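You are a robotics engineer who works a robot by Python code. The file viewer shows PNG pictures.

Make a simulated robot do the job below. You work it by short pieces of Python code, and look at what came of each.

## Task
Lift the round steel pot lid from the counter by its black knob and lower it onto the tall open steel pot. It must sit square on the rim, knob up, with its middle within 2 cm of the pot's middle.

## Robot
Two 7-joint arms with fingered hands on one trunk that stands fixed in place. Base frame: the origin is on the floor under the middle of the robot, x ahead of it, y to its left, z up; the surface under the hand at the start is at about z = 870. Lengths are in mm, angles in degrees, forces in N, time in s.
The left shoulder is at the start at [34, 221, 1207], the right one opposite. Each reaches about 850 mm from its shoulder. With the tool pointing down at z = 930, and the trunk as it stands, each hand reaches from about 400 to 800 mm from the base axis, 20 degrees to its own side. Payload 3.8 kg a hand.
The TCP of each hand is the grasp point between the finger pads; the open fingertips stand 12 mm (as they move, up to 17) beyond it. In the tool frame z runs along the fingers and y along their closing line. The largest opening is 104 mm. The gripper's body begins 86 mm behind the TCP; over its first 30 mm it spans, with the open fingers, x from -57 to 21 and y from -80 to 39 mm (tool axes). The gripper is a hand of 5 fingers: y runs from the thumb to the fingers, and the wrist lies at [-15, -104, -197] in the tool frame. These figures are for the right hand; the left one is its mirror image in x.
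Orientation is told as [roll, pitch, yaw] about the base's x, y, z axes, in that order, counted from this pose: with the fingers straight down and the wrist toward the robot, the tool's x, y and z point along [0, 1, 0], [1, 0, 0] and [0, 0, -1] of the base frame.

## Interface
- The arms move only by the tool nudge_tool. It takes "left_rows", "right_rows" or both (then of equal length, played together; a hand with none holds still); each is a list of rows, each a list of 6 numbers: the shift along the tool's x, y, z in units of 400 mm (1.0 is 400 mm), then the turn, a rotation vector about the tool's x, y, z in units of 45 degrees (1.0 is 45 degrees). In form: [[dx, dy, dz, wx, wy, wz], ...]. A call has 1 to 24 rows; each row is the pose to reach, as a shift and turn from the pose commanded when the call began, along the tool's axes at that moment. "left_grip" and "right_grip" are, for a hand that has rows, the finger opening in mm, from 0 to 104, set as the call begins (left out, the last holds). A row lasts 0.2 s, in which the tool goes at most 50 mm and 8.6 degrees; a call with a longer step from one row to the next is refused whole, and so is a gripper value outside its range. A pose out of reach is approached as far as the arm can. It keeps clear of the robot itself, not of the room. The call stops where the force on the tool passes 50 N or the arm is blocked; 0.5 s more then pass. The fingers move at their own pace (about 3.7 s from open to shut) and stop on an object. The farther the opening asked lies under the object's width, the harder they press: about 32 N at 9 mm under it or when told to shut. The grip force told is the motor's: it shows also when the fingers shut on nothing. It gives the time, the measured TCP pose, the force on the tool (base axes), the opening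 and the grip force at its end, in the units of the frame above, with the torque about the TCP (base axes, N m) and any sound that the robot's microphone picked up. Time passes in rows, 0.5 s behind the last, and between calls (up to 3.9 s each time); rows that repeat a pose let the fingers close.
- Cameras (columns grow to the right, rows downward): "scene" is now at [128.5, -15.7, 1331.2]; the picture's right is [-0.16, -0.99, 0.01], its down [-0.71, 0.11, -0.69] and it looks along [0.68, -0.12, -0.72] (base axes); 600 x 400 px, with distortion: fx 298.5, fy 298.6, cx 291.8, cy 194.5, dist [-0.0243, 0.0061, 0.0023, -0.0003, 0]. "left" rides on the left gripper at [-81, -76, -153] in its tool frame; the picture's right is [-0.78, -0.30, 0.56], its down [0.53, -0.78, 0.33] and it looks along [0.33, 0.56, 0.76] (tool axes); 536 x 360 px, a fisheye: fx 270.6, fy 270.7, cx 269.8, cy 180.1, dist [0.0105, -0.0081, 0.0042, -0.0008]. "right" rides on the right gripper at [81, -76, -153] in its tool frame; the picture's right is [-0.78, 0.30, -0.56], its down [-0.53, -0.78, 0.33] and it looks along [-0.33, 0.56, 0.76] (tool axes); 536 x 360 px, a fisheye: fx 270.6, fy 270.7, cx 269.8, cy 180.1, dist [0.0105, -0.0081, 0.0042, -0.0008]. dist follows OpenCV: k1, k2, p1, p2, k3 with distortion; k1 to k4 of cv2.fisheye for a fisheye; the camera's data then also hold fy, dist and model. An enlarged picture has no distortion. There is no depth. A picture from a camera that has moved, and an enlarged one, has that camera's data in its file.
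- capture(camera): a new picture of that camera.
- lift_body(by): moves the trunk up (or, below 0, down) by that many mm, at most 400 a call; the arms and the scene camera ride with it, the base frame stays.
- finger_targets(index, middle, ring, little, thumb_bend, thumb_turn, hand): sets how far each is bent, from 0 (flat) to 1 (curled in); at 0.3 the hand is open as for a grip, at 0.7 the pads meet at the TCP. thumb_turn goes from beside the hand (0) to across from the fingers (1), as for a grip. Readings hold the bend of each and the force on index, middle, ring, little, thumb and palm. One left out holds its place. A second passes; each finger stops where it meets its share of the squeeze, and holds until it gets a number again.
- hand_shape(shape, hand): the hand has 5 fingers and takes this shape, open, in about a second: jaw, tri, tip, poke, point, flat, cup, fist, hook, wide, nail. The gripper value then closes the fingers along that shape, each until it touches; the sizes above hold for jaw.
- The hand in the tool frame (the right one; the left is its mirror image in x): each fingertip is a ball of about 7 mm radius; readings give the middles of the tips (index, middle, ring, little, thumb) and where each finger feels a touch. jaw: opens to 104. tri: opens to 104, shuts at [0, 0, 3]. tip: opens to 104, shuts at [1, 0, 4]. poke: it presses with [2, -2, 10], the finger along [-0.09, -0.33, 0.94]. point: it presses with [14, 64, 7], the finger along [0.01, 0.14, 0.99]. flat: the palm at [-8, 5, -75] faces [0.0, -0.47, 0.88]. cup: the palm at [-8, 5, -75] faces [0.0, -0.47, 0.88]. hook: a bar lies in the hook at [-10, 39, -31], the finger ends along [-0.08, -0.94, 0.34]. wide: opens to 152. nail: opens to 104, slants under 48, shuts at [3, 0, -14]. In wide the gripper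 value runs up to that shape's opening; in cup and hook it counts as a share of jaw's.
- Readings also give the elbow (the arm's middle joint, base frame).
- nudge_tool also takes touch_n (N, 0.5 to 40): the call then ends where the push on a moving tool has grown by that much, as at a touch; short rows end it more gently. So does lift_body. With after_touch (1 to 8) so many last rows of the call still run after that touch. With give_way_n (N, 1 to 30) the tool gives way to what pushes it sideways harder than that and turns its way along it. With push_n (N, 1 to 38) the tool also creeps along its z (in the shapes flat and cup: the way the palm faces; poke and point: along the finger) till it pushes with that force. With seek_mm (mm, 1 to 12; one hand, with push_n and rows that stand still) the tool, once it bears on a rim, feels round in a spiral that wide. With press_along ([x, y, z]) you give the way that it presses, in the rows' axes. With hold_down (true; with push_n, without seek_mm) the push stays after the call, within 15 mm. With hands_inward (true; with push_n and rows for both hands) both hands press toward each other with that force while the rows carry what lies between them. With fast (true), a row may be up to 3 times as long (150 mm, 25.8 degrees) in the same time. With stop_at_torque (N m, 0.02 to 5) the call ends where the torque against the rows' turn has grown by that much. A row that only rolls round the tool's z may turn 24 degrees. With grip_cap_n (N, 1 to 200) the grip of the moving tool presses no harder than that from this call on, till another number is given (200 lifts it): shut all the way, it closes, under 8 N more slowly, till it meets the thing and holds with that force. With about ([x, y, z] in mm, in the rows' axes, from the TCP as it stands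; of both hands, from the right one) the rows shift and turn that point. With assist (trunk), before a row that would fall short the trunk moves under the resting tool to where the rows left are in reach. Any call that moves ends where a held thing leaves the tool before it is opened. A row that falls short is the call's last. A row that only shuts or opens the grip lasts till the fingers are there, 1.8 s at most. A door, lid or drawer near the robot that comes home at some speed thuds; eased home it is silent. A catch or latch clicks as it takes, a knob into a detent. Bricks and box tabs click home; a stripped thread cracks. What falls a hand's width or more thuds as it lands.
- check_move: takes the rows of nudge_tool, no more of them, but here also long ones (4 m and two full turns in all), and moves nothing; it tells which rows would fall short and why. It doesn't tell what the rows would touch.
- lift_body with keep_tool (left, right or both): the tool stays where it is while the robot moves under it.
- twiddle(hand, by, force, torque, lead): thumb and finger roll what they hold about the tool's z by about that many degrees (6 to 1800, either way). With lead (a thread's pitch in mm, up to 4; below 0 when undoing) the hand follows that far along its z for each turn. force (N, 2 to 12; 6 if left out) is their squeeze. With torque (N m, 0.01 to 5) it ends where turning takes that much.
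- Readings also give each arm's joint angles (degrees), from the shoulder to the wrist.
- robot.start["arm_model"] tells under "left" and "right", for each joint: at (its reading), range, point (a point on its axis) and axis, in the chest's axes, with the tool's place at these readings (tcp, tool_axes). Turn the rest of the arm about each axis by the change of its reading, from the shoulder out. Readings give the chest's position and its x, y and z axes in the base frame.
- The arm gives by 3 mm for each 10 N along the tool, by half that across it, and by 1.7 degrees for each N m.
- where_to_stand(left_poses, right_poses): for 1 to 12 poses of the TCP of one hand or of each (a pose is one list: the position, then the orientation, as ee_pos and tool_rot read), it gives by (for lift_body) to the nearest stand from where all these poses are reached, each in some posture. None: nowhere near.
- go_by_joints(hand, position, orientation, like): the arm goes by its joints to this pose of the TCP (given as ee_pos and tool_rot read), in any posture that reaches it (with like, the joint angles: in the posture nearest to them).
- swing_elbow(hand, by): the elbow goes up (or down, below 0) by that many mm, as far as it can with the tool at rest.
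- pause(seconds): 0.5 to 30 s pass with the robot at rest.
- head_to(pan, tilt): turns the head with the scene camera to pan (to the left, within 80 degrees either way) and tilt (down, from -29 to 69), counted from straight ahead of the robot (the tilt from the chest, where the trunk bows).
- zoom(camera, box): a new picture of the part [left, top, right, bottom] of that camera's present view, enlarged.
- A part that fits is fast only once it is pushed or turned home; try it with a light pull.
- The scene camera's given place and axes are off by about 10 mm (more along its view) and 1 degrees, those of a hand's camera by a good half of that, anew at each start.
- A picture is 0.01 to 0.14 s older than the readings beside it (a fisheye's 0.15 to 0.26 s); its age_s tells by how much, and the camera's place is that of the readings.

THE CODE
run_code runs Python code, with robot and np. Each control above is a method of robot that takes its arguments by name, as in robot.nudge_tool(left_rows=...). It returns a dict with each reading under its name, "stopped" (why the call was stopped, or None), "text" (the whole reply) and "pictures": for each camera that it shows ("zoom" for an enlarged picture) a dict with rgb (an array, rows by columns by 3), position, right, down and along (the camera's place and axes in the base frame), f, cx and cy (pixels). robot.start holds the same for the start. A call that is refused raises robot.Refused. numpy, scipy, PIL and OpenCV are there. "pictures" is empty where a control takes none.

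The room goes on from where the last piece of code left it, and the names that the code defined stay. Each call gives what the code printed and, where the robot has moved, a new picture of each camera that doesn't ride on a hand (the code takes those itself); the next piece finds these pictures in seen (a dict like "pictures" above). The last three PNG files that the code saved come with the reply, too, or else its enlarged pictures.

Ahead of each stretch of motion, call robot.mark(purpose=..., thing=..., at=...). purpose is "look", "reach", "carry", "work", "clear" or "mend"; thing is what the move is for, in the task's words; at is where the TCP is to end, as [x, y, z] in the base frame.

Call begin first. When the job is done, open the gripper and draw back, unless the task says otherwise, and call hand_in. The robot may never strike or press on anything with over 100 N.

Request:
begin()

```text
The code runs in /workdir/runs/start0.
t: 0.0
left_ee_pos: [547.7, 162.4, 1290.4]
left_tool_rot: [0.0, 0.0, -0.1]
left_wrist_force: [-0.2, -0.3, 0.4]
left_ft_torque: [-0.03, 0.0, -0.02]
left_gripper_width: 103.6
left_finger_force: 0.0
left_shape: jaw
left_bend: [0.3, 0.3, 0.3, 0.3, 0.3, 0.97]
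left_finger forces: [0.0, 0.1, 0.1, 0.0, 0.1, 0.0]
left_fingertips: [[-6.4, 58.6, 2.8], [10.7, 58.7, 4.1], [27.1, 60.1, 0.9], [42.7, 56.5, -18.7], [-1.0, -59.1, 1.9]]
left_joint angles: [100.0, 30.3, -46.4, 84.7, 58.6, -110.5, 37.9]
left_elbow: [291.7, 350.6, 1248.9]
right_ee_pos: [351.9, -247.1, 1295.1]
right_tool_rot: [0.0, 0.0, 0.0]
right_wrist_force: [0.5, -0.1, -0.5]
right_ft_torque: [0.0, -0.02, 0.0]
right_gripper_width: 103.9
right_finger_force: 0.0
right_shape: jaw
right_bend: [0.3, 0.3, 0.3, 0.3, 0.3, 0.97]
right_finger forces: [0.1, 0.0, 0.0, 0.0, 0.1, 0.0]
right_fingertips: [[6.6, 58.4, 3.2], [-10.8, 59.2, 3.8], [-28.1, 58.2, -0.8], [-42.7, 57.2, -19.6], [-0.1, -58.9, 2.1]]
right_joint angles: [23.6, 125.8, 25.3, 120.6, -58.8, 76.0, -139.7]
right_elbow: [0.4, -449.3, 1385.0]
trunk travel left (down, up): [-281.0, 175.0]
chest position: [-6.5, 0.9, 1210.2]
chest axes: [[0.9966, -0.0004, -0.0822], [0.0004, 1.0, 0.0], [0.0822, -0.0001, 0.9966]]
head pan, tilt: [-9.4, 41.4]
at 0 s; pictures: scene
```

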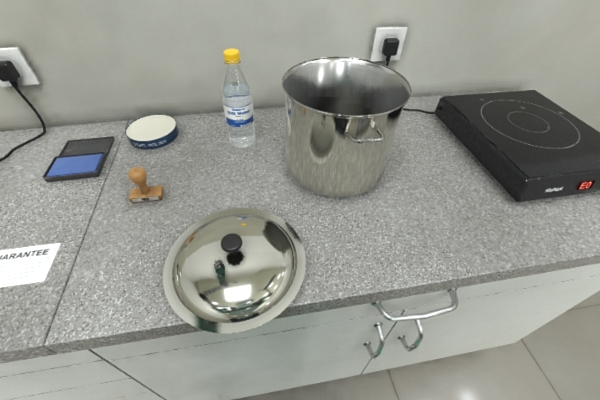

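```python
from PIL import Image
import json
S=robot.start
print({k:(v if k not in('pictures','text') else None) for k,v in S.items()})
p=S['pictures']['scene']; print({k:v for k,v in p.items() if k!='rgb'})
z1=robot.zoom(camera='scene',box=[150,190,330,345])
z2=robot.zoom(camera='scene',box=[260,45,440,205])
for n,z in (('z1',z1),('z2',z2)):
    q=z['pictures']['zoom']; print({k:v for k,v in q.items() if k!='rgb'},q['rgb'].shape)
    Image.fromarray(q['rgb']).save(n+'.png')
cl=robot.capture(camera='left');cr=robot.capture(camera='right')
Image.fromarray(np.vstack([cl['pictures']['left']['rgb'],cr['pictures']['right']['rgb']])).save('h.png')
for q in (cl['pictures']['left'],cr['pictures']['right']): print({k:v for k,v in q.items() if k!='rgb'})
```

```text
{'stopped': None, 'text': None, 't': 0.0, 'left_ee_pos': [547.7, 162.4, 1290.4], 'left_tool_rot': [0.0, 0.0, -0.1], 'left_wrist_force': [-0.2, -0.3, 0.4], 'left_ft_torque': [-0.03, 0.0, -0.02], 'left_gripper_width': 103.6, 'left_finger_force': 0.0, 'left_shape': 'jaw', 'left_bend': [0.3, 0.3, 0.3, 0.3, 0.3, 0.97], 'left_finger forces': [0.0, 0.1, 0.1, 0.0, 0.1, 0.0], 'left_fingertips': [[-6.4, 58.6, 2.8], [10.7, 58.7, 4.1], [27.1, 60.1, 0.9], [42.7, 56.5, -18.7], [-1.0, -59.1, 1.9]], 'left_joint angles': [100.0, 30.3, -46.4, 84.7, 58.6, -110.5, 37.9], 'left_elbow': [291.7, 350.6, 1248.9], 'right_ee_pos': [351.9, -247.1, 1295.1], 'right_tool_rot': [0.0, 0.0, 0.0], 'right_wrist_force': [0.5, -0.1, -0.5], 'right_ft_torque': [0.0, -0.02, 0.0], 'right_gripper_width': 103.9, 'right_finger_force': 0.0, 'right_shape': 'jaw', 'right_bend': [0.3, 0.3, 0.3, 0.3, 0.3, 0.97], 'right_finger forces': [0.1, 0.0, 0.0, 0.0, 0.1, 0.0], 'right_fingertips': [[6.6, 58.4, 3.2], [-10.8, 59.2, 3.8], [-28.1, 58.2, -0.8], [-42.7, 57.2, -19.6], [-0.1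, -58.9, 2.1]], 'right_joint angles': [23.6, 125.8, 25.3, 120.6, -58.8, 76.0, -139.7], 'right_elbow': [0.4, -449.3, 1385.0], 'trunk travel left (down, up)': [-281.0, 175.0], 'chest position': [-6.5, 0.9, 1210.2], 'chest axes': [[0.9966, -0.0004, -0.0822], [0.0004, 1.0, 0.0], [0.0822, -0.0001, 0.9966]], 'head pan, tilt': [-9.4, 41.4], 'pictures': None, 'arm_model': {'left': {'at': [99.97, 30.32, -46.41, 84.68, 58.59, -110.51, 37.92], 'range': [[-66.0, 170.0], [-23.0, 147.0], [-147.0, 147.0], [2.0, 144.0], [-164.0, 164.0], [-115.0, 115.0], [-172.0, 172.0]], 'point': [[39.7, 152.1, 0.2], [39.7, 221.1, 0.2], [114.2, 265.4, 13.3], [295.1, 350.1, 65.9], [352.9, 306.2, 147.3], [423.9, 177.9, 315.3], [460.5, 177.8, 274.2]], 'axis': [[0.0, -1.0, 0.0], [-0.1733, 0.0, 0.9849], [-0.8501, -0.5049, -0.1496], [0.4684, -0.5952, -0.6529], [-0.3184, 0.5757, -0.7532], [-0.4593, -0.7887, -0.4087], [-0.6652, 0.0005, 0.7466]], 'slides': [False, False, False, False, False, False, False], 'tcp': [544.2, 162.8, 127.2], 'tool_axes': [[0.0005, 1.0, -0.0001], [0.9966, -0.0005, 0.0819], [0.0819, -0.0002, -0.9966]]}, 'right': {'at': [23.55, 125.78, 25.29, 120.57, -58.79, 76.03, -139.68], 'range': [[-66.0, 170.0], [-23.0, 147.0], [-147.0, 147.0], [2.0, 144.0], [-164.0, 164.0], [-115.0, 115.0], [-172.0, 172.0]], 'point': [[39.7, -152.0, 0.2], [39.7, -221.1, 0.2], [19.3, -292.1, 47.2], [-8.1, -450.6, 176.8], [71.2, -401.6, 233.5], [230.2, -261.6, 303.1], [266.8, -261.6, 262.0]], 'axis': [[0.0, -1.0, 0.0], [-0.9166, 0.0, -0.3997], [-0.2337, -0.8113, 0.5359], [-0.6848, 0.5286, 0.5016], [0.7132, 0.6277, 0.3121], [-0.483, 0.7626, -0.4302], [0.6652, 0.0001, -0.7466]], 'slides': [False, False, False, False, False, False, False], 'tcp': [350.5, -246.6, 115.1], 'tool_axes': [[0.0001, 1.0, 0.0002], [0.9966, -0.0002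, 0.0819], [0.0819, 0.0002, -0.9966]]}}}
{'position': array([ 128.5,  -15.7, 1331.2]), 'right': array([-0.1639, -0.9864,  0.0135]), 'down': array([-0.7117,  0.1088, -0.694 ]), 'along': array([ 0.6831, -0.1233, -0.7198]), 'f': 298.5, 'cx': 291.8, 'cy': 194.5, 'fy': 298.6, 'dist': array([-0.0243,  0.0061,  0.0023, -0.0003,  0.    ]), 'model': 'radial', 'age_s': 0.05}
{'position': array([ 128.5,  -15.7, 1331.2]), 'right': array([-0.1639, -0.9864,  0.0135]), 'down': array([-0.7117,  0.1088, -0.694 ]), 'along': array([ 0.6831, -0.1233, -0.7198]), 'f': 757.3, 'cx': 432.4, 'cy': 11.7, 'age_s': 0.05} (396, 600, 3)
{'position': array([ 128.5,  -15.7, 1331.2]), 'right': array([-0.1639, -0.9864,  0.0135]), 'down': array([-0.7117,  0.1088, -0.694 ]), 'along': array([ 0.6831, -0.1233, -0.7198]), 'f': 727.7, 'cx': 155.8, 'cy': 370.0, 'age_s': 0.05} (396, 600, 3)
{'position': array([ 471.4,   80.1, 1443.9]), 'right': array([-0.2954, -0.7758, -0.5575]), 'down': array([-0.7769,  0.5348, -0.3324]), 'along': array([ 0.5561,  0.3349, -0.7606]), 'f': 270.6, 'cx': 269.8, 'cy': 180.1, 'fy': 270.7, 'dist': array([ 0.0105, -0.0081,  0.0042, -0.0008]), 'model': 'fisheye', 'age_s': 0.171}
{'position': array([ 276. , -165.1, 1446.8]), 'right': array([ 0.2958, -0.7755,  0.5577]), 'down': array([-0.7778, -0.5345, -0.3306]), 'along': array([ 0.5545, -0.336 , -0.7613]), 'f': 270.6, 'cx': 269.8, 'cy': 180.1, 'fy': 270.7, 'dist': array([ 0.0105, -0.0081,  0.0042, -0.0008]), 'model': 'fisheye', 'age_s': 0.22}
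at 0 s; pictures: z1.png, z2.png, h.png
```

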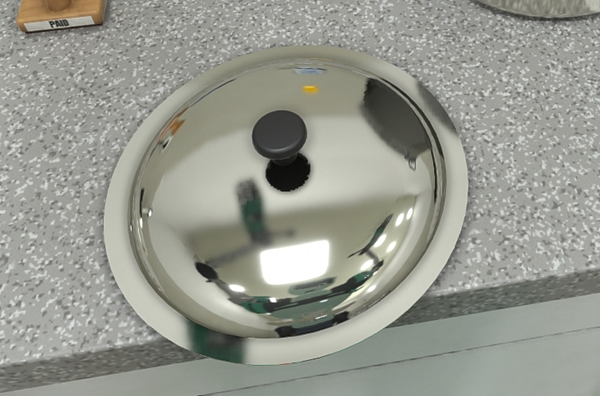

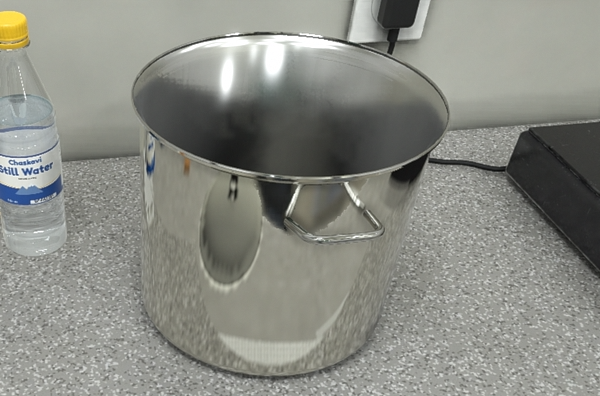

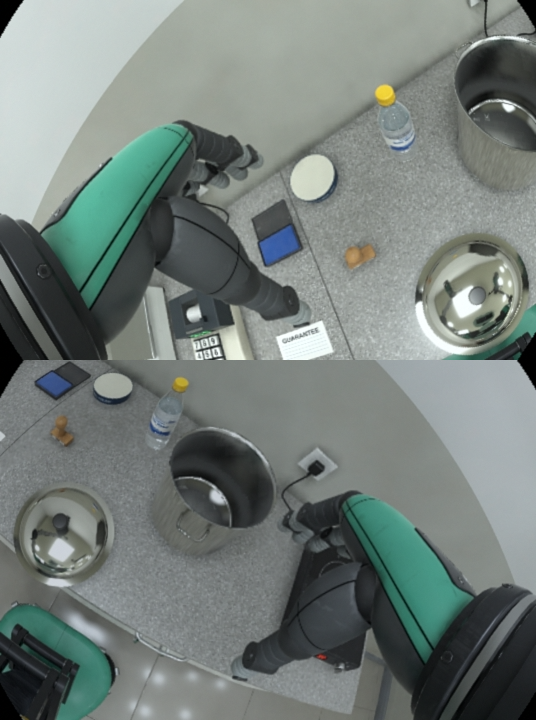

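```python
import cv2
def Z(cam,box):
    return robot.zoom(camera=cam,box=box)['pictures']['zoom']
def save(q,n): Image.fromarray(q['rgb'] if isinstance(q,dict) else q).save(n)
def ray(q,u,v):
    if q.get('model')=='fisheye':
        K=np.array([[q['f'],0,q['cx']],[0,q['fy'],q['cy']],[0,0,1.]])
        x,y=cv2.fisheye.undistortPoints(np.array([[[u,v]]],float),K,np.array(q['dist'],float))[0,0]
    elif q.get('model')=='radial':
        K=np.array([[q['f'],0,q['cx']],[0,q['fy'],q['cy']],[0,0,1.]])
        x,y=cv2.undistortPoints(np.array([[[u,v]]],float),K,np.array(q['dist'],float))[0,0]
    else:
        x,y=(u-q['cx'])/q['f'],(v-q['cy'])/q['f']
    d=x*q['right']+y*q['down']+q['along']; return d/np.linalg.norm(d)
def proj(q,P):
    P=np.atleast_2d(P)-q['position']
    C=np.stack([P@q['right'],P@q['down'],P@q['along']],1)
    if q.get('model') in('fisheye','radial'):
        K=np.array([[q['f'],0,q['cx']],[0,q['fy'],q['cy']],[0,0,1.]])
        if q['model']=='fisheye':
            return cv2.fisheye.projectPoints(C[None],np.zeros(3),np.zeros(3),K,np.array(q['dist'],float))[0][0]
        return cv2.projectPoints(C,np.zeros(3),np.zeros(3),K,np.array(q['dist'],float))[0][:,0]
    return np.stack([q['cx']+q['f']*C[:,0]/C[:,2],q['cy']+q['f']*C[:,1]/C[:,2]],1)
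def onz(q,u,v,z):
    d=ray(q,u,v); return q['position']+d*(z-q['position'][2])/d[2]
def tri(obs):
    A=np.zeros((3,3));b=np.zeros(3)
    for q,u,v in obs:
        d=ray(q,u,v);M=np.eye(3)-np.outer(d,d);A+=M;b+=M@q['position']
    P=np.linalg.solve(A,b)
    return P,[np.linalg.norm(np.cross(P-q['position'],ray(q,u,v))) for q,u,v in obs]
ks=Z('scene',[200,222,266,272]); kl=Z('left',[445,272,511,320]); kr=Z('right',[30,141,96,189])
save(ks,'a.png');save(kl,'b.png');save(kr,'c.png')
for q in(ks,kl,kr): print({k:v for k,v in q.items() if k!='rgb'},q['rgb'].shape)
```

```text
{'position': array([ 128.5,  -15.7, 1331.2]), 'right': array([-0.1639, -0.9864,  0.0135]), 'down': array([-0.7117,  0.1088, -0.694 ]), 'along': array([ 0.6831, -0.1233, -0.7198]), 'f': 2360.5, 'cx': 765.8, 'cy': -217.4, 'age_s': 0.05} (396, 600, 3)
{'position': array([ 471.4,   80.1, 1443.9]), 'right': array([-0.2954, -0.7758, -0.5575]), 'down': array([-0.7769,  0.5348, -0.3324]), 'along': array([ 0.5561,  0.3349, -0.7606]), 'f': 848.3, 'cx': -670.2, 'cy': -257.4, 'age_s': 0.171} (536, 536, 3)
{'position': array([ 276. , -165.1, 1446.8]), 'right': array([ 0.2958, -0.7755,  0.5577]), 'down': array([-0.7778, -0.5345, -0.3306]), 'along': array([ 0.5545, -0.336 , -0.7613]), 'f': 1113.0, 'cx': 1365.4, 'cy': 354.1, 'age_s': 0.22} (536, 536, 3)
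at 0 s; pictures: a.png, b.png, c.png
```

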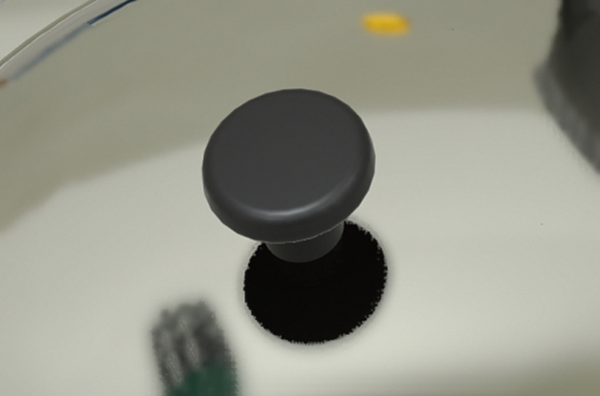

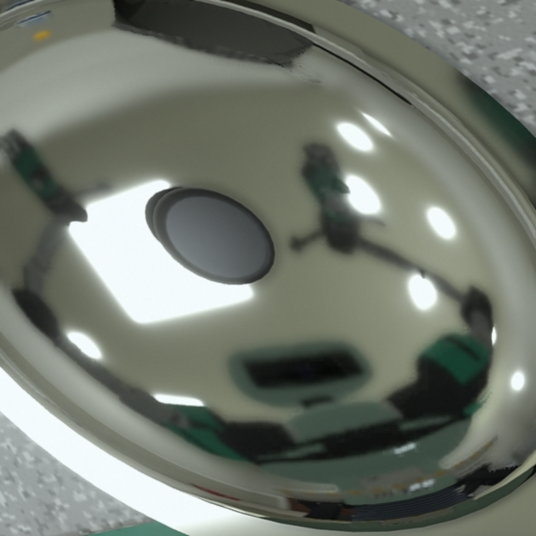

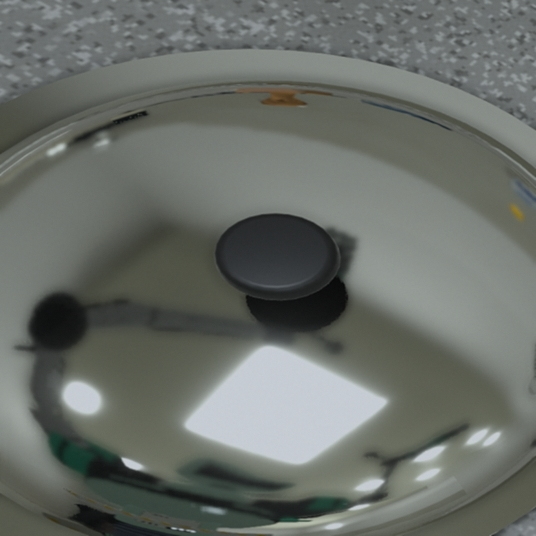

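```python
print(tri([(ks,289,165),(kl,215,235),(kr,278,256)]))
print(tri([(kl,215,235),(kr,278,256)]),tri([(ks,289,165),(kl,215,235)]),tri([(ks,289,165),(kr,278,256)]))
ps=Z('scene',[270,45,425,205]); pl=Z('left',[440,20,536,200]); pr=Z('right',[140,55,290,205])
save(ps,'a.png');save(pl,'b.png');save(pr,'c.png')
```

```text
(array([407.23491591,  25.02580718, 941.45518743]), [np.float64(3.184851716838067), np.float64(2.6559237195824106), np.float64(4.534031314604879)])
(array([406.84159078,  23.9249894 , 937.45416159]), [np.float64(3.155553716760193), np.float64(3.1555537167602026)]) (array([405.51935091,  27.15659052, 946.40229567]), [np.float64(0.27754648486883554), np.float64(0.27754648486884964)]) (array([411.85011463,  26.0919464 , 934.21022326]), [np.float64(3.198396104674881), np.float64(3.1983961046749303)])
at 0 s; pictures: a.png, b.png, c.png
```

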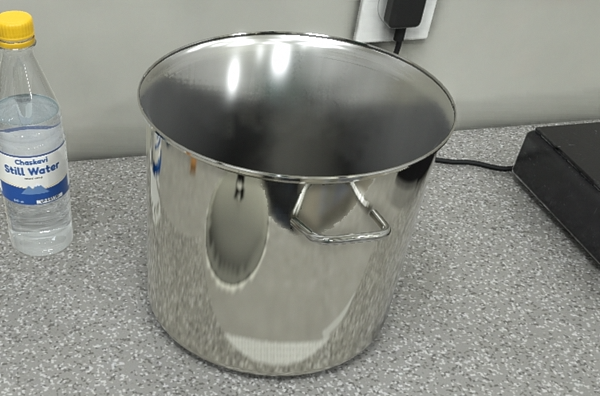

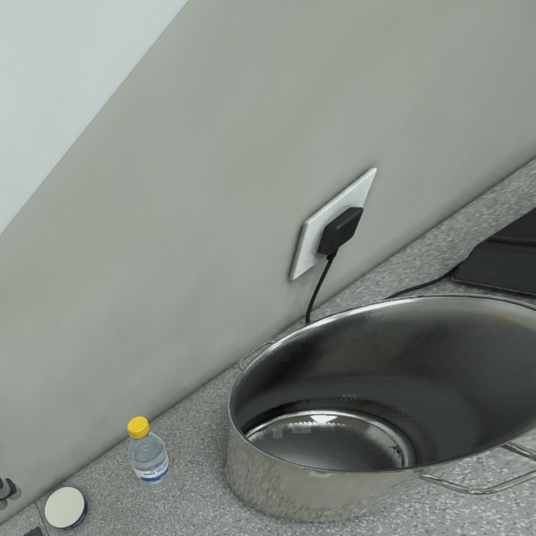

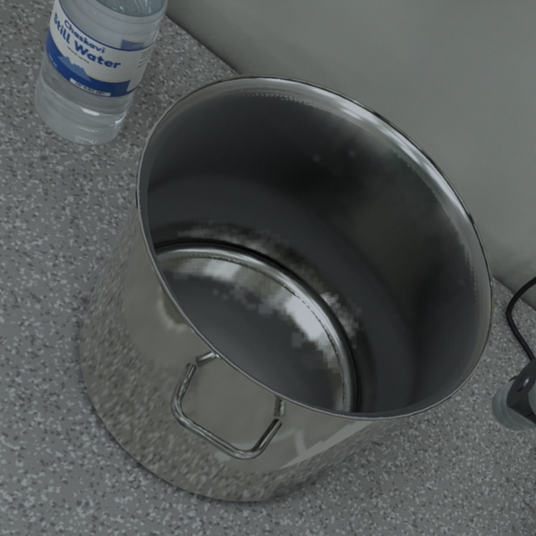

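```python
from scipy.optimize import least_squares
def circ(c,r,n=720):
    t=np.linspace(0,2*np.pi,n,endpoint=False); return np.stack([c[0]+r*np.cos(t),c[1]+r*np.sin(t),np.full(n,c[2])],1)
def fitc(obs,x0,zfix=None):
    def res(x):
        z=x[2] if zfix is None else zfix
        out=[]
        for q,pts in obs:
            pp=proj(q,circ([x[0],x[1],z],x[3],2000))
            for p in pts:
                d=np.linalg.norm(pp-p,axis=1);i=d.argmin();t=pp[(i+1)%2000]-pp[i-1];t/=np.linalg.norm(t)
                e=np.array(p)-pp[i];out.append(t[0]*e[1]-t[1]*e[0])
        return np.array(out)
    s=least_squares(res,x0,diff_step=1e-4,loss='soft_l1'); return s.x.round(1),np.sqrt(np.mean(s.fun**2)).round(2)
def over(q,curves,scale=2):
    im=cv2.resize(q['rgb'],None,fx=scale,fy=scale,interpolation=cv2.INTER_CUBIC)
    for P in curves:
        for u,v in proj(q,P):
            if np.isfinite(u) and abs(u)<5000 and abs(v)<5000: cv2.circle(im,(int(round((u+.5)*scale-.5)),int(round((v+.5)*scale-.5))),1,(255,0,0),-1)
    return im
rs=[(138,95),(200,40),(270,31),(340,38),(400,57),(440,84),(456,115),(440,148),(350,180),(300,182),(250,176),(200,160),(160,133)]
rr=[(137,190),(150,135),(190,93),(250,76),(320,87),(400,130),(460,200),(491,280),(486,345),(450,396),(380,419),(300,405),(220,356),(160,276)]
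rl=[(229,402),(245,368),(310,323),(400,298),(470,295),(530,306),(245,440),(300,466),(370,473),(450,462),(520,435)]
print('all',fitc([(ps,rs),(pr,rr),(pl,rl)],[600,-200,1050,115]))
print('r+l',fitc([(pr,rr),(pl,rl)],[600,-200,1050,115]))
print('s+l',fitc([(ps,rs),(pl,rl)],[600,-200,1050,115]))
print('s+r',fitc([(ps,rs),(pr,rr)],[600,-200,1050,115]))
xp,_=fitc([(ps,rs),(pr,rr),(pl,rl)],[600,-200,1050,115])
for n,o in (('s',(ps,rs)),('r',(pr,rr)),('l',(pl,rl))): print(n,fitc([o],xp,zfix=xp[2]))
ls=Z('scene',[150,195,320,345]); ll=Z('left',[410,228,536,360]); lr=Z('right',[8,120,122,232])
save(ls,'a.png');save(ll,'b.png');save(lr,'c.png')
```

```text
all (array([ 610.3, -201.5, 1085. ,  108.8]), np.float64(6.52))
r+l (array([ 621.7, -203.3, 1071.5,  112.8]), np.float64(1.25))
s+l (array([ 617. , -196.6, 1088.2,  113.5]), np.float64(4.3))
s+r (array([ 603.7, -201. , 1091. ,  106.8]), np.float64(5.58))
s (array([ 626.6, -200.5, 1085. ,  117.3]), np.float64(1.6))
r (array([ 608.9, -201.8, 1082.6,  108.4]), np.float64(0.52))
l (array([ 617.6, -193.2, 1085. ,  110.5]), np.float64(0.16))
at 0 s; pictures: a.png, b.png, c.png
```

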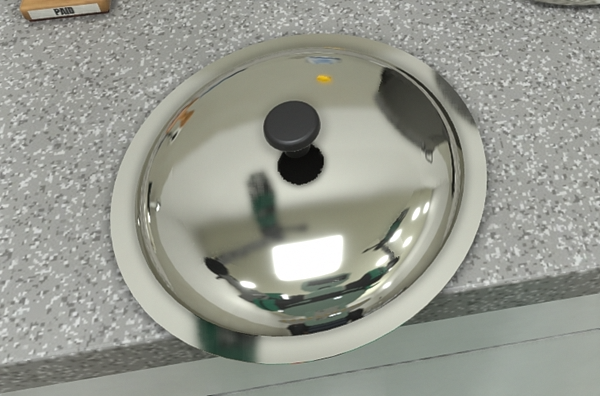

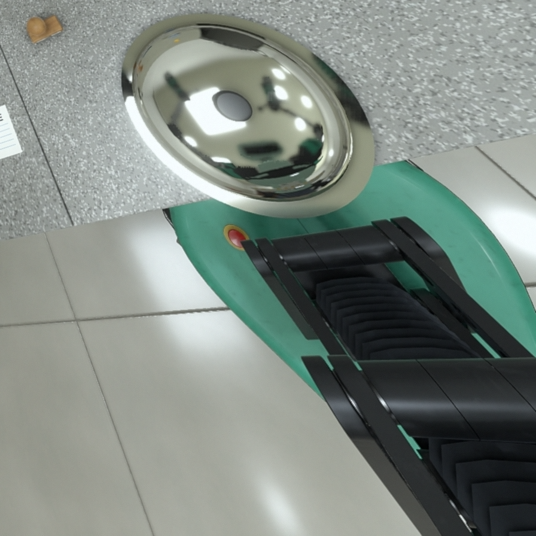

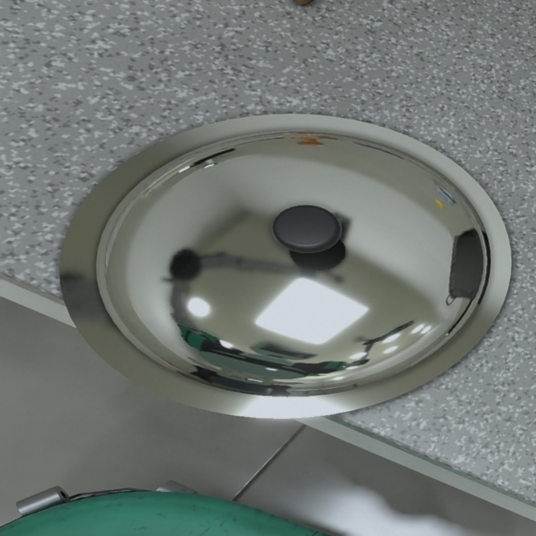

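```python
cams0={'scene':S['pictures']['scene'],'left':cl['pictures']['left'],'right':cr['pictures']['right']}
def zoom_at(cam,q0,P,half):
    u,v=proj(q0,np.array(P,float))[0]
    H,W=q0['rgb'].shape[:2]
    if not(5<u<W-5 and 5<v<H-5): return None
    b=[max(0,u-half),max(0,v-half),min(W,u+half),min(H,v+half)]
    try: return Z(cam,[int(x) for x in b])
    except Exception as e: print(e); return None
def rect(q,c,half,res=1.0,z=870):
    g=np.arange(-half,half+res/2,res); X,Y=np.meshgrid(c[0]-g,c[1]-g,indexing='ij')
    uv=proj(q,np.stack([X.ravel(),Y.ravel(),np.full(X.size,z)],1)).reshape(X.shape+(2,)).astype(np.float32)
    return cv2.remap(q['rgb'],uv[...,0],uv[...,1],cv2.INTER_LINEAR)
spots=[(580,30),(450,-150),(570,130),(440,200),(680,-40),(660,100),(430,-250),(700,300)]
zs={};rows=[]
for s in spots:
    r=[]
    for c in cams0:
        q=zoom_at(c,cams0[c],[*s,870],32); zs[s,c]=q
        r.append(rect(q,s,60,0.75) if q else np.zeros((161,161,3),np.uint8))
    rows.append(np.vstack(r))
save(np.hstack(rows),'a.png')
```

```text
at 0 s; pictures: a.png
```

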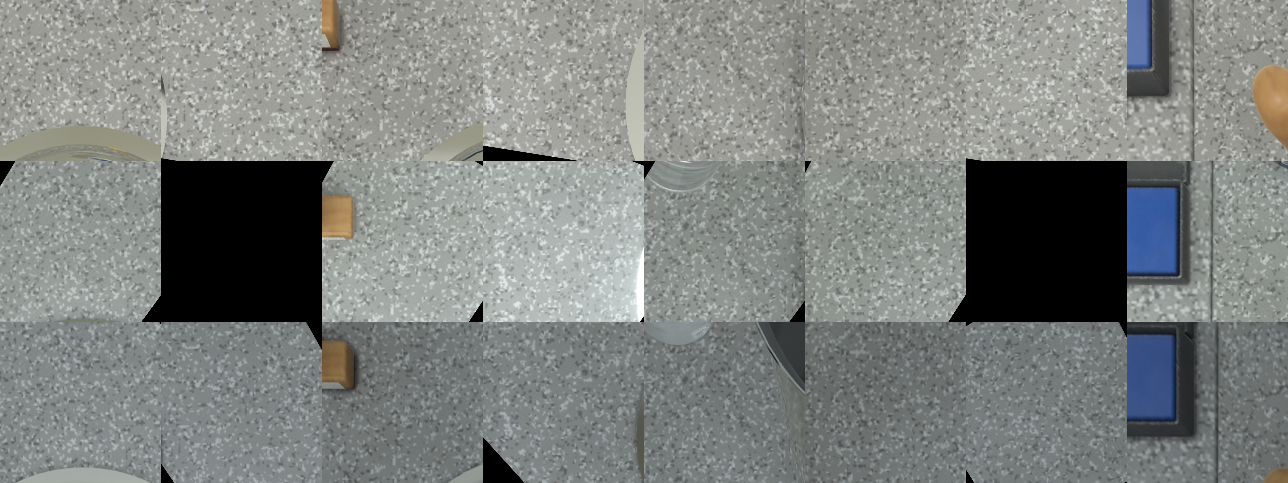

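```python
def gray(a):
    g=cv2.cvtColor(a,cv2.COLOR_RGB2GRAY).astype(np.float32); g=cv2.GaussianBlur(g,(0,0),0.8); return g-cv2.GaussianBlur(g,(0,0),6)
def match(qa,qb,c,cb=None,th=22,sh=70,res=0.75,z=870):
    cb=c if cb is None else cb
    T=gray(rect(qa,c,th,res,z)); I=gray(rect(qb,cb,sh,res,z))
    R=cv2.matchTemplate(I,T,cv2.TM_CCOEFF_NORMED); R[~np.isfinite(R)]=0
    _,m,_,(j,i)=cv2.minMaxLoc(R)
    if not(0<i<R.shape[0]-1 and 0<j<R.shape[1]-1): return 0,None
    di=(R[i-1,j]-R[i+1,j])/(2*(R[i-1,j]-2*R[i,j]+R[i+1,j])); dj=(R[i,j-1]-R[i,j+1])/(2*(R[i,j-1]-2*R[i,j]+R[i,j+1]))
    return m,np.array([cb[0]+sh-th-(i+di)*res,cb[1]+sh-th-(j+dj)*res,z])
spots=[(580,30),(450,-150),(570,120),(440,200),(680,-30),(660,100),(430,-250),(560,260),(520,-110),(400,-350),(520,-380),(770,80),(600,-40),(500,170),(360,-170),(680,190),(570,380),(650,-400),(420,260)]
tracks=[]
for s in spots:
    qs={c:(zs[s,c] if (s,c) in zs else zoom_at(c,cams0[c],[*s,870],32)) for c in cams0}
    for c in qs: zs[s,c]=qs[c]
    ref='right' if qs['right'] else 'left'
    tr={ref:ray(qs[ref],*proj(qs[ref],[*s,870.])[0])}; msg=[]
    for c in qs:
        if c!=ref and qs[c]:
            m,P=match(qs[ref],qs[c],s)
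            msg.append((c,round(m,2),None if P is None else (P[:2]-s).round(1)))
            if m>0.5: d=P-qs[c]['position']; tr[c]=d/np.linalg.norm(d)
    print(s,ref,msg)
    if len(tr)>1: tracks.append((s,tr))
```

```text
(580, 30) right [('scene', 0.74, array([14.2,  5. ])), ('left', 0.95, array([-6.9, -0.2]))]
(450, -150) right [('scene', 0.75, array([10.3, -5.9]))]
(570, 120) right [('scene', 0.77, array([12.2,  9.1])), ('left', 0.91, array([-7.2,  1.2]))]
(440, 200) right [('scene', 0.76, array([ 4.8, 12.1])), ('left', 0.92, array([-9.4,  2.9]))]
(680, -30) right [('scene', 0.76, array([20.3,  2.8])), ('left', 0.97, array([-5.4, -0.8]))]
(660, 100) right [('scene', 0.75, array([16.8,  9.3])), ('left', 0.94, array([-5.9,  1.1]))]
(430, -250) right [('scene', 0.7, array([ 10.5, -12.2]))]
(560, 260) right [('scene', 0.79, array([ 9.6, 15.7])), ('left', 0.96, array([-7.6,  3.6]))]
(520, -110) right [('scene', 0.75, array([13.5, -2.9])), ('left', 0.94, array([-7.3, -2.4]))]
(400, -350) right [('scene', 0.73, array([ 10.4, -18.7]))]
(520, -380) right [('scene', 0.67, array([ 17.4, -19. ]))]
(770, 80) right [('scene', 0.81, array([22.4,  9. ])), ('left', 0.98, array([-5.1,  0.7]))]
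(600, -40) right [('scene', 0.75, array([16.6,  1.7])), ('left', 0.9, array([-6.4, -1.1]))]
(500, 170) right [('scene', 0.77, array([ 8.1, 11. ])), ('left', 0.96, array([-8.3,  2.2]))]
(360, -170) right [('scene', 0.67, array([ 5.6, -8. ]))]
(680, 190) right [('scene', 0.77, array([16.4, 13.4])), ('left', 0.98, array([-6. ,  2.3]))]
(570, 380) right [('scene', 0.85, array([ 8.2, 20.9])), ('left', 0.2, array([45.2,  7.3]))]
(650, -400) right [('scene', 0.72, array([ 24.9, -18.7]))]
(420, 260) left [('scene', 0.89, array([13.2, 10.6]))]
at 0 s; pictures: 071_zoom.png, 072_zoom.png, 073_zoom.png
```

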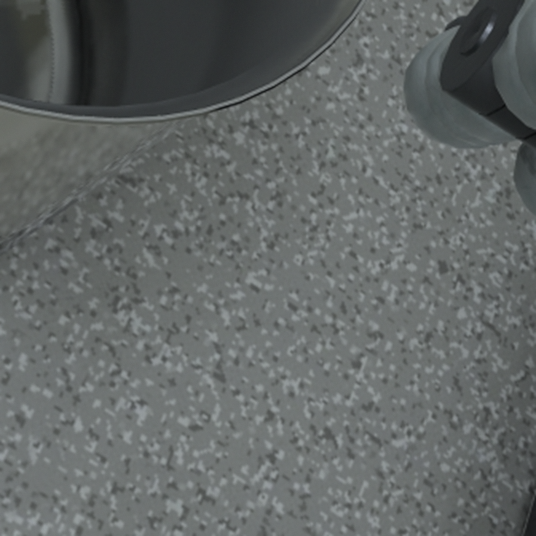

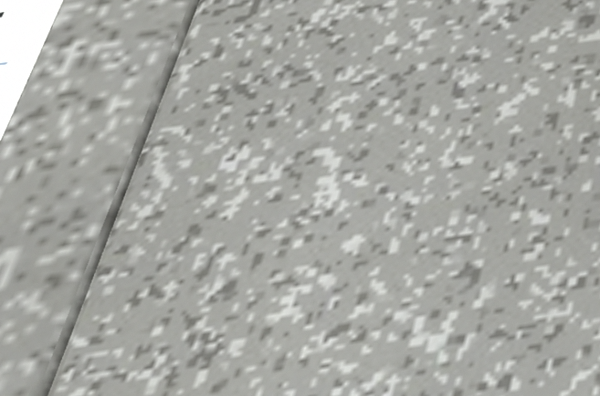

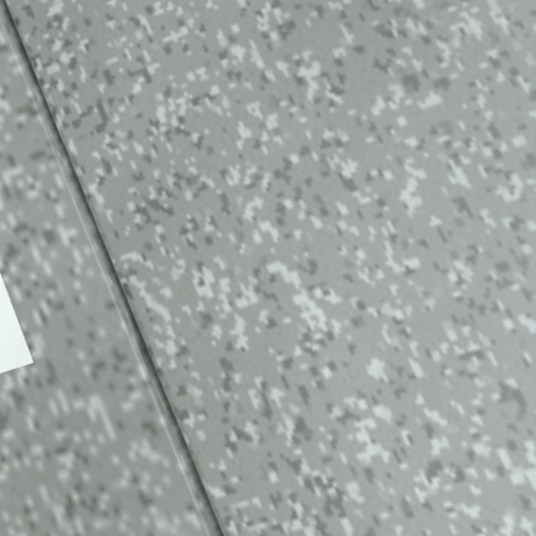

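```python
from scipy.spatial.transform import Rotation as Rot
es=[(111,215),(122,160),(160,102),(230,50),(318,33),(400,50),(455,93),(487,175),(470,245),(420,313),(350,350),(270,364),(190,346),(130,285)]
el=[(122,78),(135,38),(190,13),(260,22),(320,58),(360,105),(375,152),(355,198),(295,218),(230,207),(170,170),(135,122)]
er=[(60,272),(80,205),(150,144),(230,118),(300,113),(400,133),(470,176),(511,260),(490,330),(430,383),(350,412),(280,418),(190,406),(110,366),(75,326)]
def camR(q):
    M=np.stack([q['right'],q['down'],q['along']],1); U,_,V=np.linalg.svd(M); return U@V
def corr(q,e):
    R=camR(q); q2=dict(q); q2['position']=q['position']+R@e[:3]
    R2=R@Rot.from_rotvec(np.radians(e[3:6])).as_matrix()
    q2['right'],q2['down'],q2['along']=R2.T; return q2
def cray(q,d,e):
    R=camR(q); R2=R@Rot.from_rotvec(np.radians(e[3:6])).as_matrix()
    return q['position']+R@e[:3], (R2@(R.T@np.atleast_2d(d).T)).T
def hit(o,d,z): return o+d*((z-o[2])/d[:,2:3])
names=['scene','left','right']
def rays(q,pts): return np.array([ray(q,*p) for p in pts])
rimobs=[('scene',ps,rays(ps,rs)),('left',pl,rays(pl,rl)),('right',pr,rays(pr,rr))]
lidobs=[('scene',ls,rays(ls,es)),('left',ll,rays(ll,el)),('right',lr,rays(lr,er))]
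knobobs=[('scene',ks,rays(ks,[(289,165)])),('left',kl,rays(kl,[(215,235)])),('right',kr,rays(kr,[(278,256)]))]
def resid(x):
    E={n:x[6*i:6*i+6] for i,n in enumerate(names)}
    zc=x[18]; rim=x[19:23]; lid=x[23:27]; zk=x[27]
    r=[E['scene']/np.array([6,6,12,.6,.6,.6]),E['left']/np.array([3.5,3.5,5,.35,.35,.35]),E['right']/np.array([3.5,3.5,5,.35,.35,.35]),[(zc-870)/6]]
    for s,tr in tracks:
        P=np.array([hit(*cray(cams0[c],d,E[c]),zc)[0,:2] for c,d in tr.items()]); r.append(((P-P.mean(0))/0.4).ravel())
    for obs,cc in((rimobs,rim),(lidobs,lid)):
        for c,q,d in obs:
            P=hit(*cray(q,d,E[c]),cc[2]); r.append((np.linalg.norm(P[:,:2]-cc[:2],axis=1)-cc[3])/1.0)
    for c,q,d in knobobs:
        r.append((hit(*cray(q,d,E[c]),zk)[0,:2]-lid[:2])/0.7)
    return np.concatenate(r)
x0=np.r_[np.zeros(18),870,615,-200,1080,112,407,25,885,115,940]
sol=least_squares(resid,x0,loss='soft_l1'); X=sol.x
sd=np.sqrt(np.diag(np.linalg.inv(sol.jac.T@sol.jac)))
np.set_printoptions(suppress=True,precision=2,linewidth=150)
print(X[:18].reshape(3,6));print(X[18:]);print(sd[18:]);print(np.sqrt(np.mean(sol.fun**2)),np.abs(sol.fun).max())
E={n:X[6*i:6*i+6] for i,n in enumerate(names)}
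cv=[circ(X[19:22],X[22],120),circ(X[23:26],X[26],120),circ([X[19],X[20],X[18]],X[22]-4,120),circ([X[23],X[24],X[27]],17,40)]
save(over(corr(ps,E['scene']),cv),'a.png');save(over(corr(ls,E['scene']),cv),'b.png');save(over(corr(pr,E['right']),cv),'c.png')
```

```text
[[ 0.22  7.08 16.73 -0.26  0.06  0.5 ]
 [ 1.87  1.38  6.08  0.18  0.11 -0.11]
 [ 2.33 -1.96 -4.56 -0.19 -0.22 -0.24]]
[ 877.09  624.63 -202.33 1068.45  114.47  407.57   25.9   882.98  115.83  933.33]
[8.85 5.67 3.89 6.59 1.66 4.1  3.23 8.82 1.69 8.21]
0.7633808368807291 3.6059915587551927
at 0 s; pictures: a.png, b.png, c.png
```

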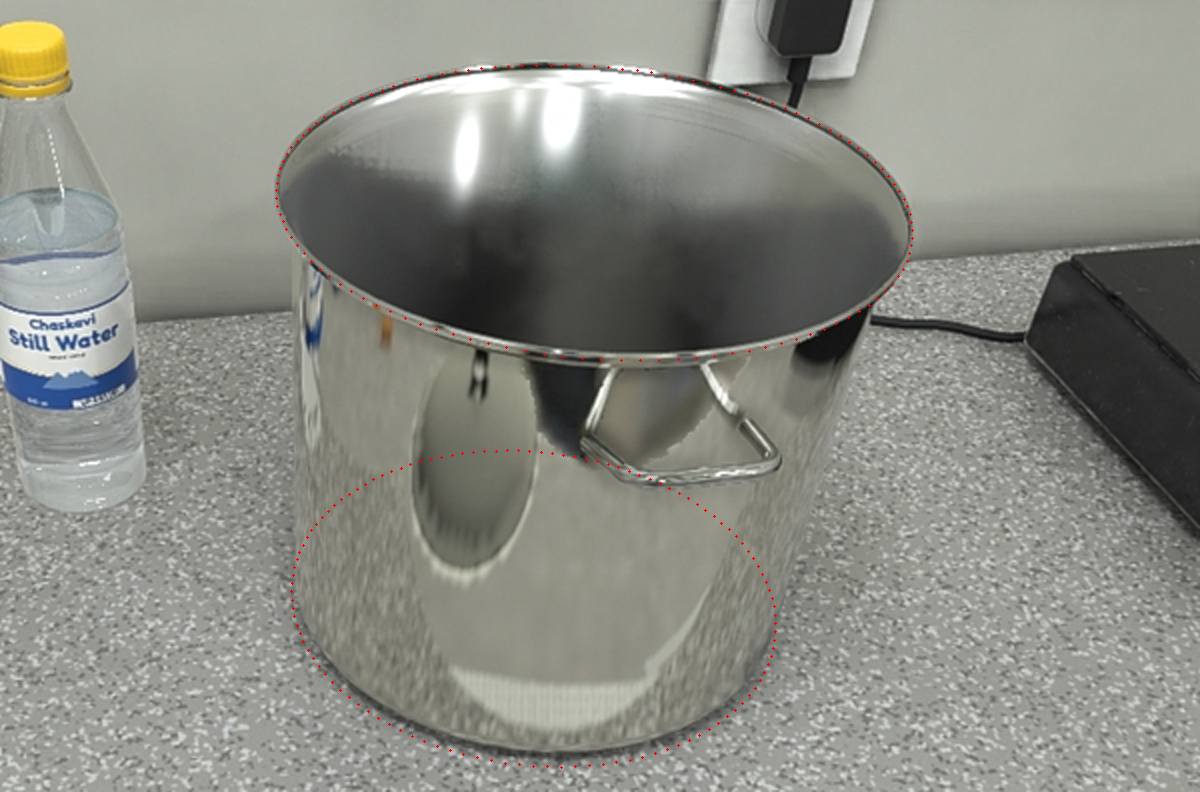

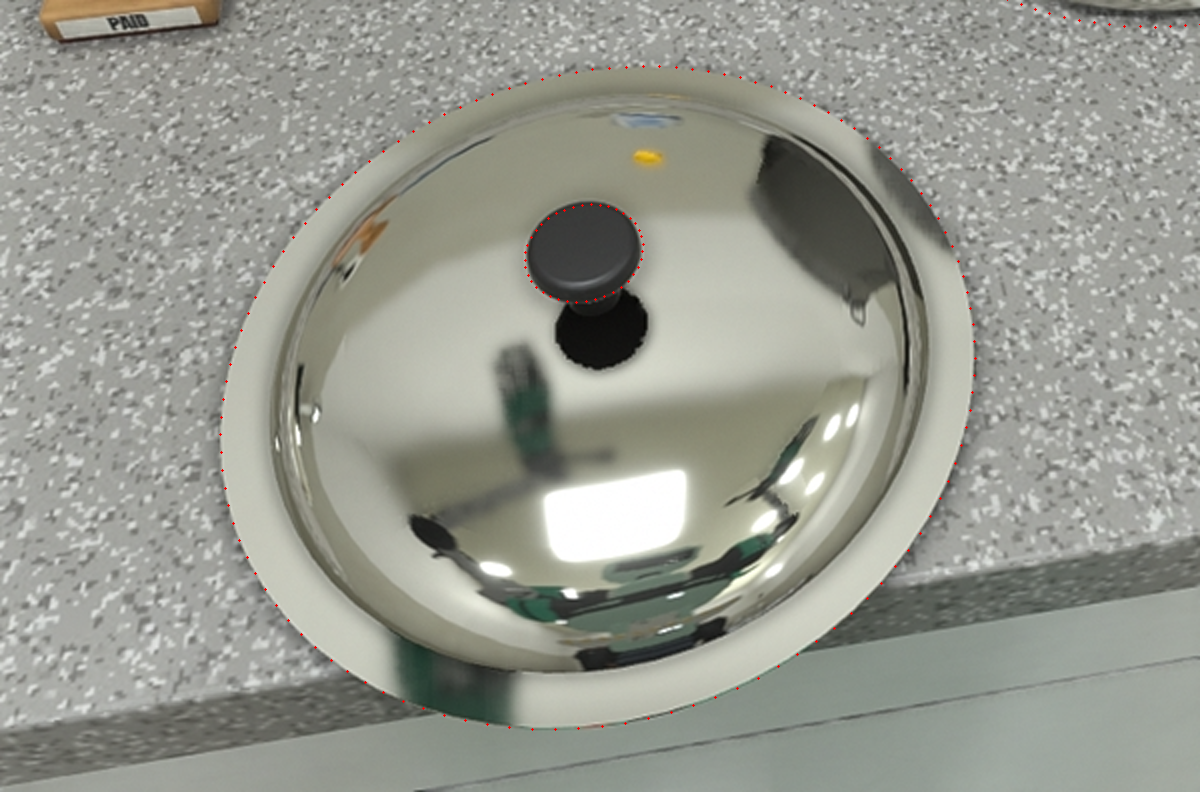

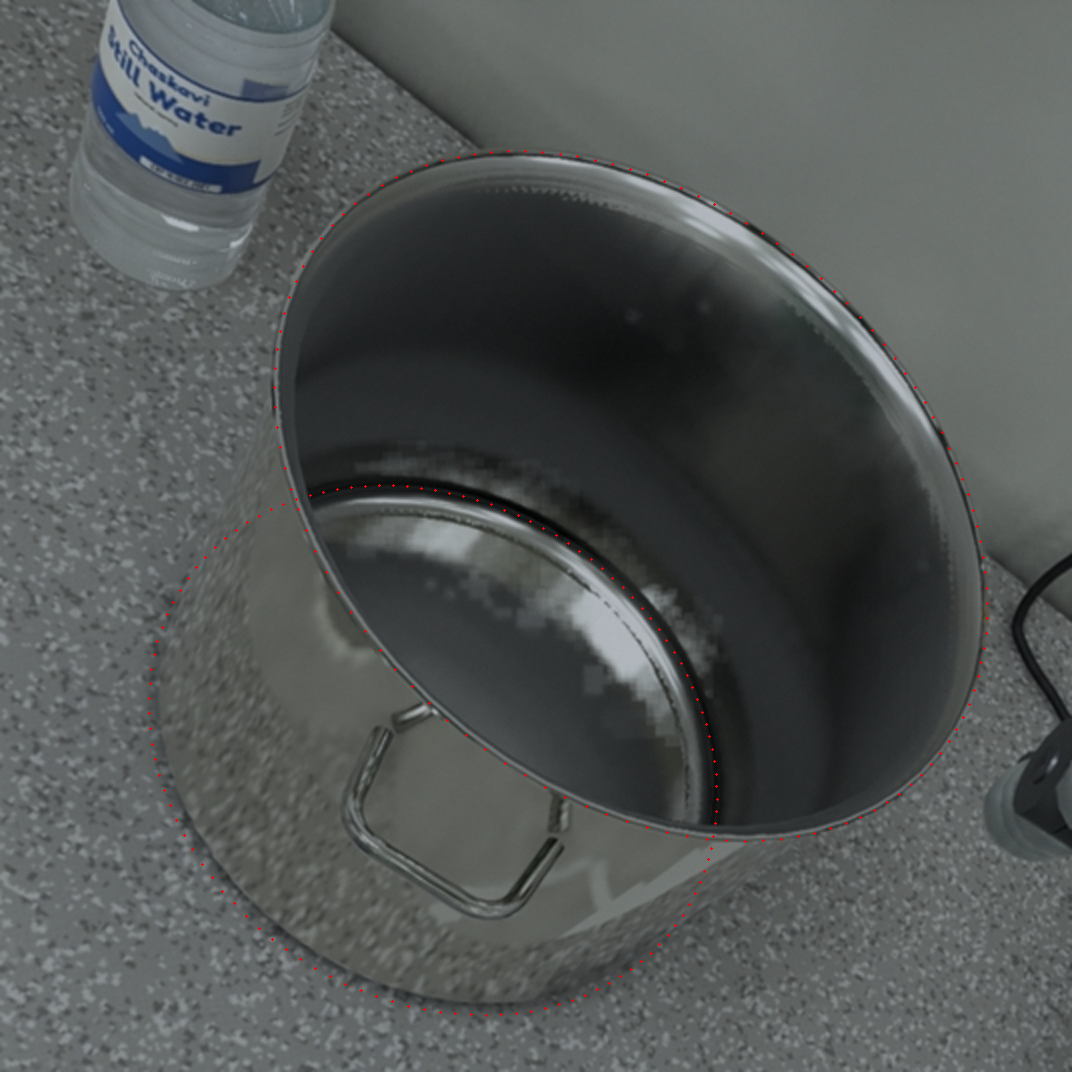

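```python
R0=np.array([[0,1,0],[1,0,0],[0,0,-1.]]).T
def Rof(rpy): return Rot.from_euler('xyz',rpy,degrees=True).as_matrix()@R0
cmd={'p':np.array(S['right_ee_pos']),'R':Rof(S['right_tool_rot'])}
def rows_for(poses):
    return [[float(v) for v in np.r_[cmd['R'].T@(np.array(p)-cmd['p'])/400,np.degrees(Rot.from_matrix(cmd['R'].T@R).as_rotvec())/45]] for p,R in poses]
for yaw,y2 in((0,0),(20,20),(35,35),(35,15),(50,30)):
    R=Rof([0,0,yaw]);R2=Rof([0,0,y2])
    r=robot.check_move(right_rows=rows_for([([407,26,1010],R),([407,26,930],R),([415,18,1150],R),([625,-202,1160],R2),([625,-202,1115],R2),([560,-230,1250],R2)]))
    print(yaw,y2,r['text'])
q=corr(ks,E['scene'])
cv=[circ([X[23],X[24],X[27]+dz],r,60) for dz,r in((4,14),(2,16.5),(-2,16.5),(-21,8))]
save(over(q,cv),'a.png')
print(tri([(corr(ps,E['scene']),12,20),(corr(pl,E['left']),137,425)]))
print(tri([(corr(ps,E['scene']),325,240),(corr(pr,E['right']),178,412)]))
```

```text
0 0 right hand would fall short: row 1, 2, 3, 4 (row 1: joint 1, 2 at its end (1 is at the shoulder); short by 60.0 mm and 0.0 degrees; another posture of the arm reaches the last pose; with assist the robot looks for a place from which the rows are in reach)
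right fingertips at the last pose, as now bent (base frame): [[619.0, -224.0, 1247.0], [620.0, -241.0, 1246.0], [620.0, -258.0, 1250.0], [618.0, -273.0, 1269.0], [502.0, -230.0, 1248.0]]
20 20 right hand would fall short: row 1, 2, 3 (row 1: joint 1, 2 at its end (1 is at the shoulder); short by 19.0 mm and 1.0 degrees; another posture of the arm reaches the last pose; with assist the robot looks for a place from which the rows are in reach)
right fingertips at the last pose, as now bent (base frame): [[613.0, -204.0, 1247.0], [620.0, -220.0, 1246.0], [626.0, -236.0, 1250.0], [629.0, -250.0, 1269.0], [505.0, -250.0, 1248.0]]
35 35 right hand would fall short: row 2, 3, 4, 5, 6 (row 2: joint 1, 2 at its end (1 is at the shoulder); short by 57.0 mm and 0.0 degrees; another posture of the arm reaches the last pose; with assist the robot looks for a place from which the rows are in reach)
right fingertips at the last pose, as now bent (base frame): [[605.0, -191.0, 1247.0], [616.0, -205.0, 1246.0], [625.0, -219.0, 1250.0], [632.0, -232.0, 1269.0], [513.0, -263.0, 1248.0]]
35 15 right hand would fall short: row 2, 3 (row 2: joint 1, 2 at its end (1 is at the shoulder); short by 57.0 mm and 0.0 degrees; another posture of the arm reaches the last pose; with assist the robot looks for a place from which the rows are in reach)
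right fingertips at the last pose, as now bent (base frame): [[615.0, -209.0, 1247.0], [621.0, -225.0, 1246.0], [625.0, -241.0, 1250.0], [627.0, -256.0, 1269.0], [504.0, -245.0, 1248.0]]
50 30 right hand would fall short: row 2, 4, 5, 6 (row 2: joint 1, 2 at its end (1 is at the shoulder); short by 21.0 mm and 0.0 degrees; another posture of the arm reaches the last pose; with assist the robot looks for a place from which the rows are in reach)
right fingertips at the last pose, as now bent (base frame): [[608.0, -195.0, 1247.0], [617.0, -210.0, 1246.0], [626.0, -224.0, 1250.0], [632.0, -238.0, 1269.0], [510.0, -259.0, 1248.0]]
(array([ 743.34,   -4.14, 1088.29]), [np.float64(0.16520394402769636), np.float64(0.16520394402785957)])
(array([ 484.09, -181.87, 1043.56]), [np.float64(1.2240659910964125), np.float64(1.2240659910965879)])
at 0 s; pictures: scene, a.png
```

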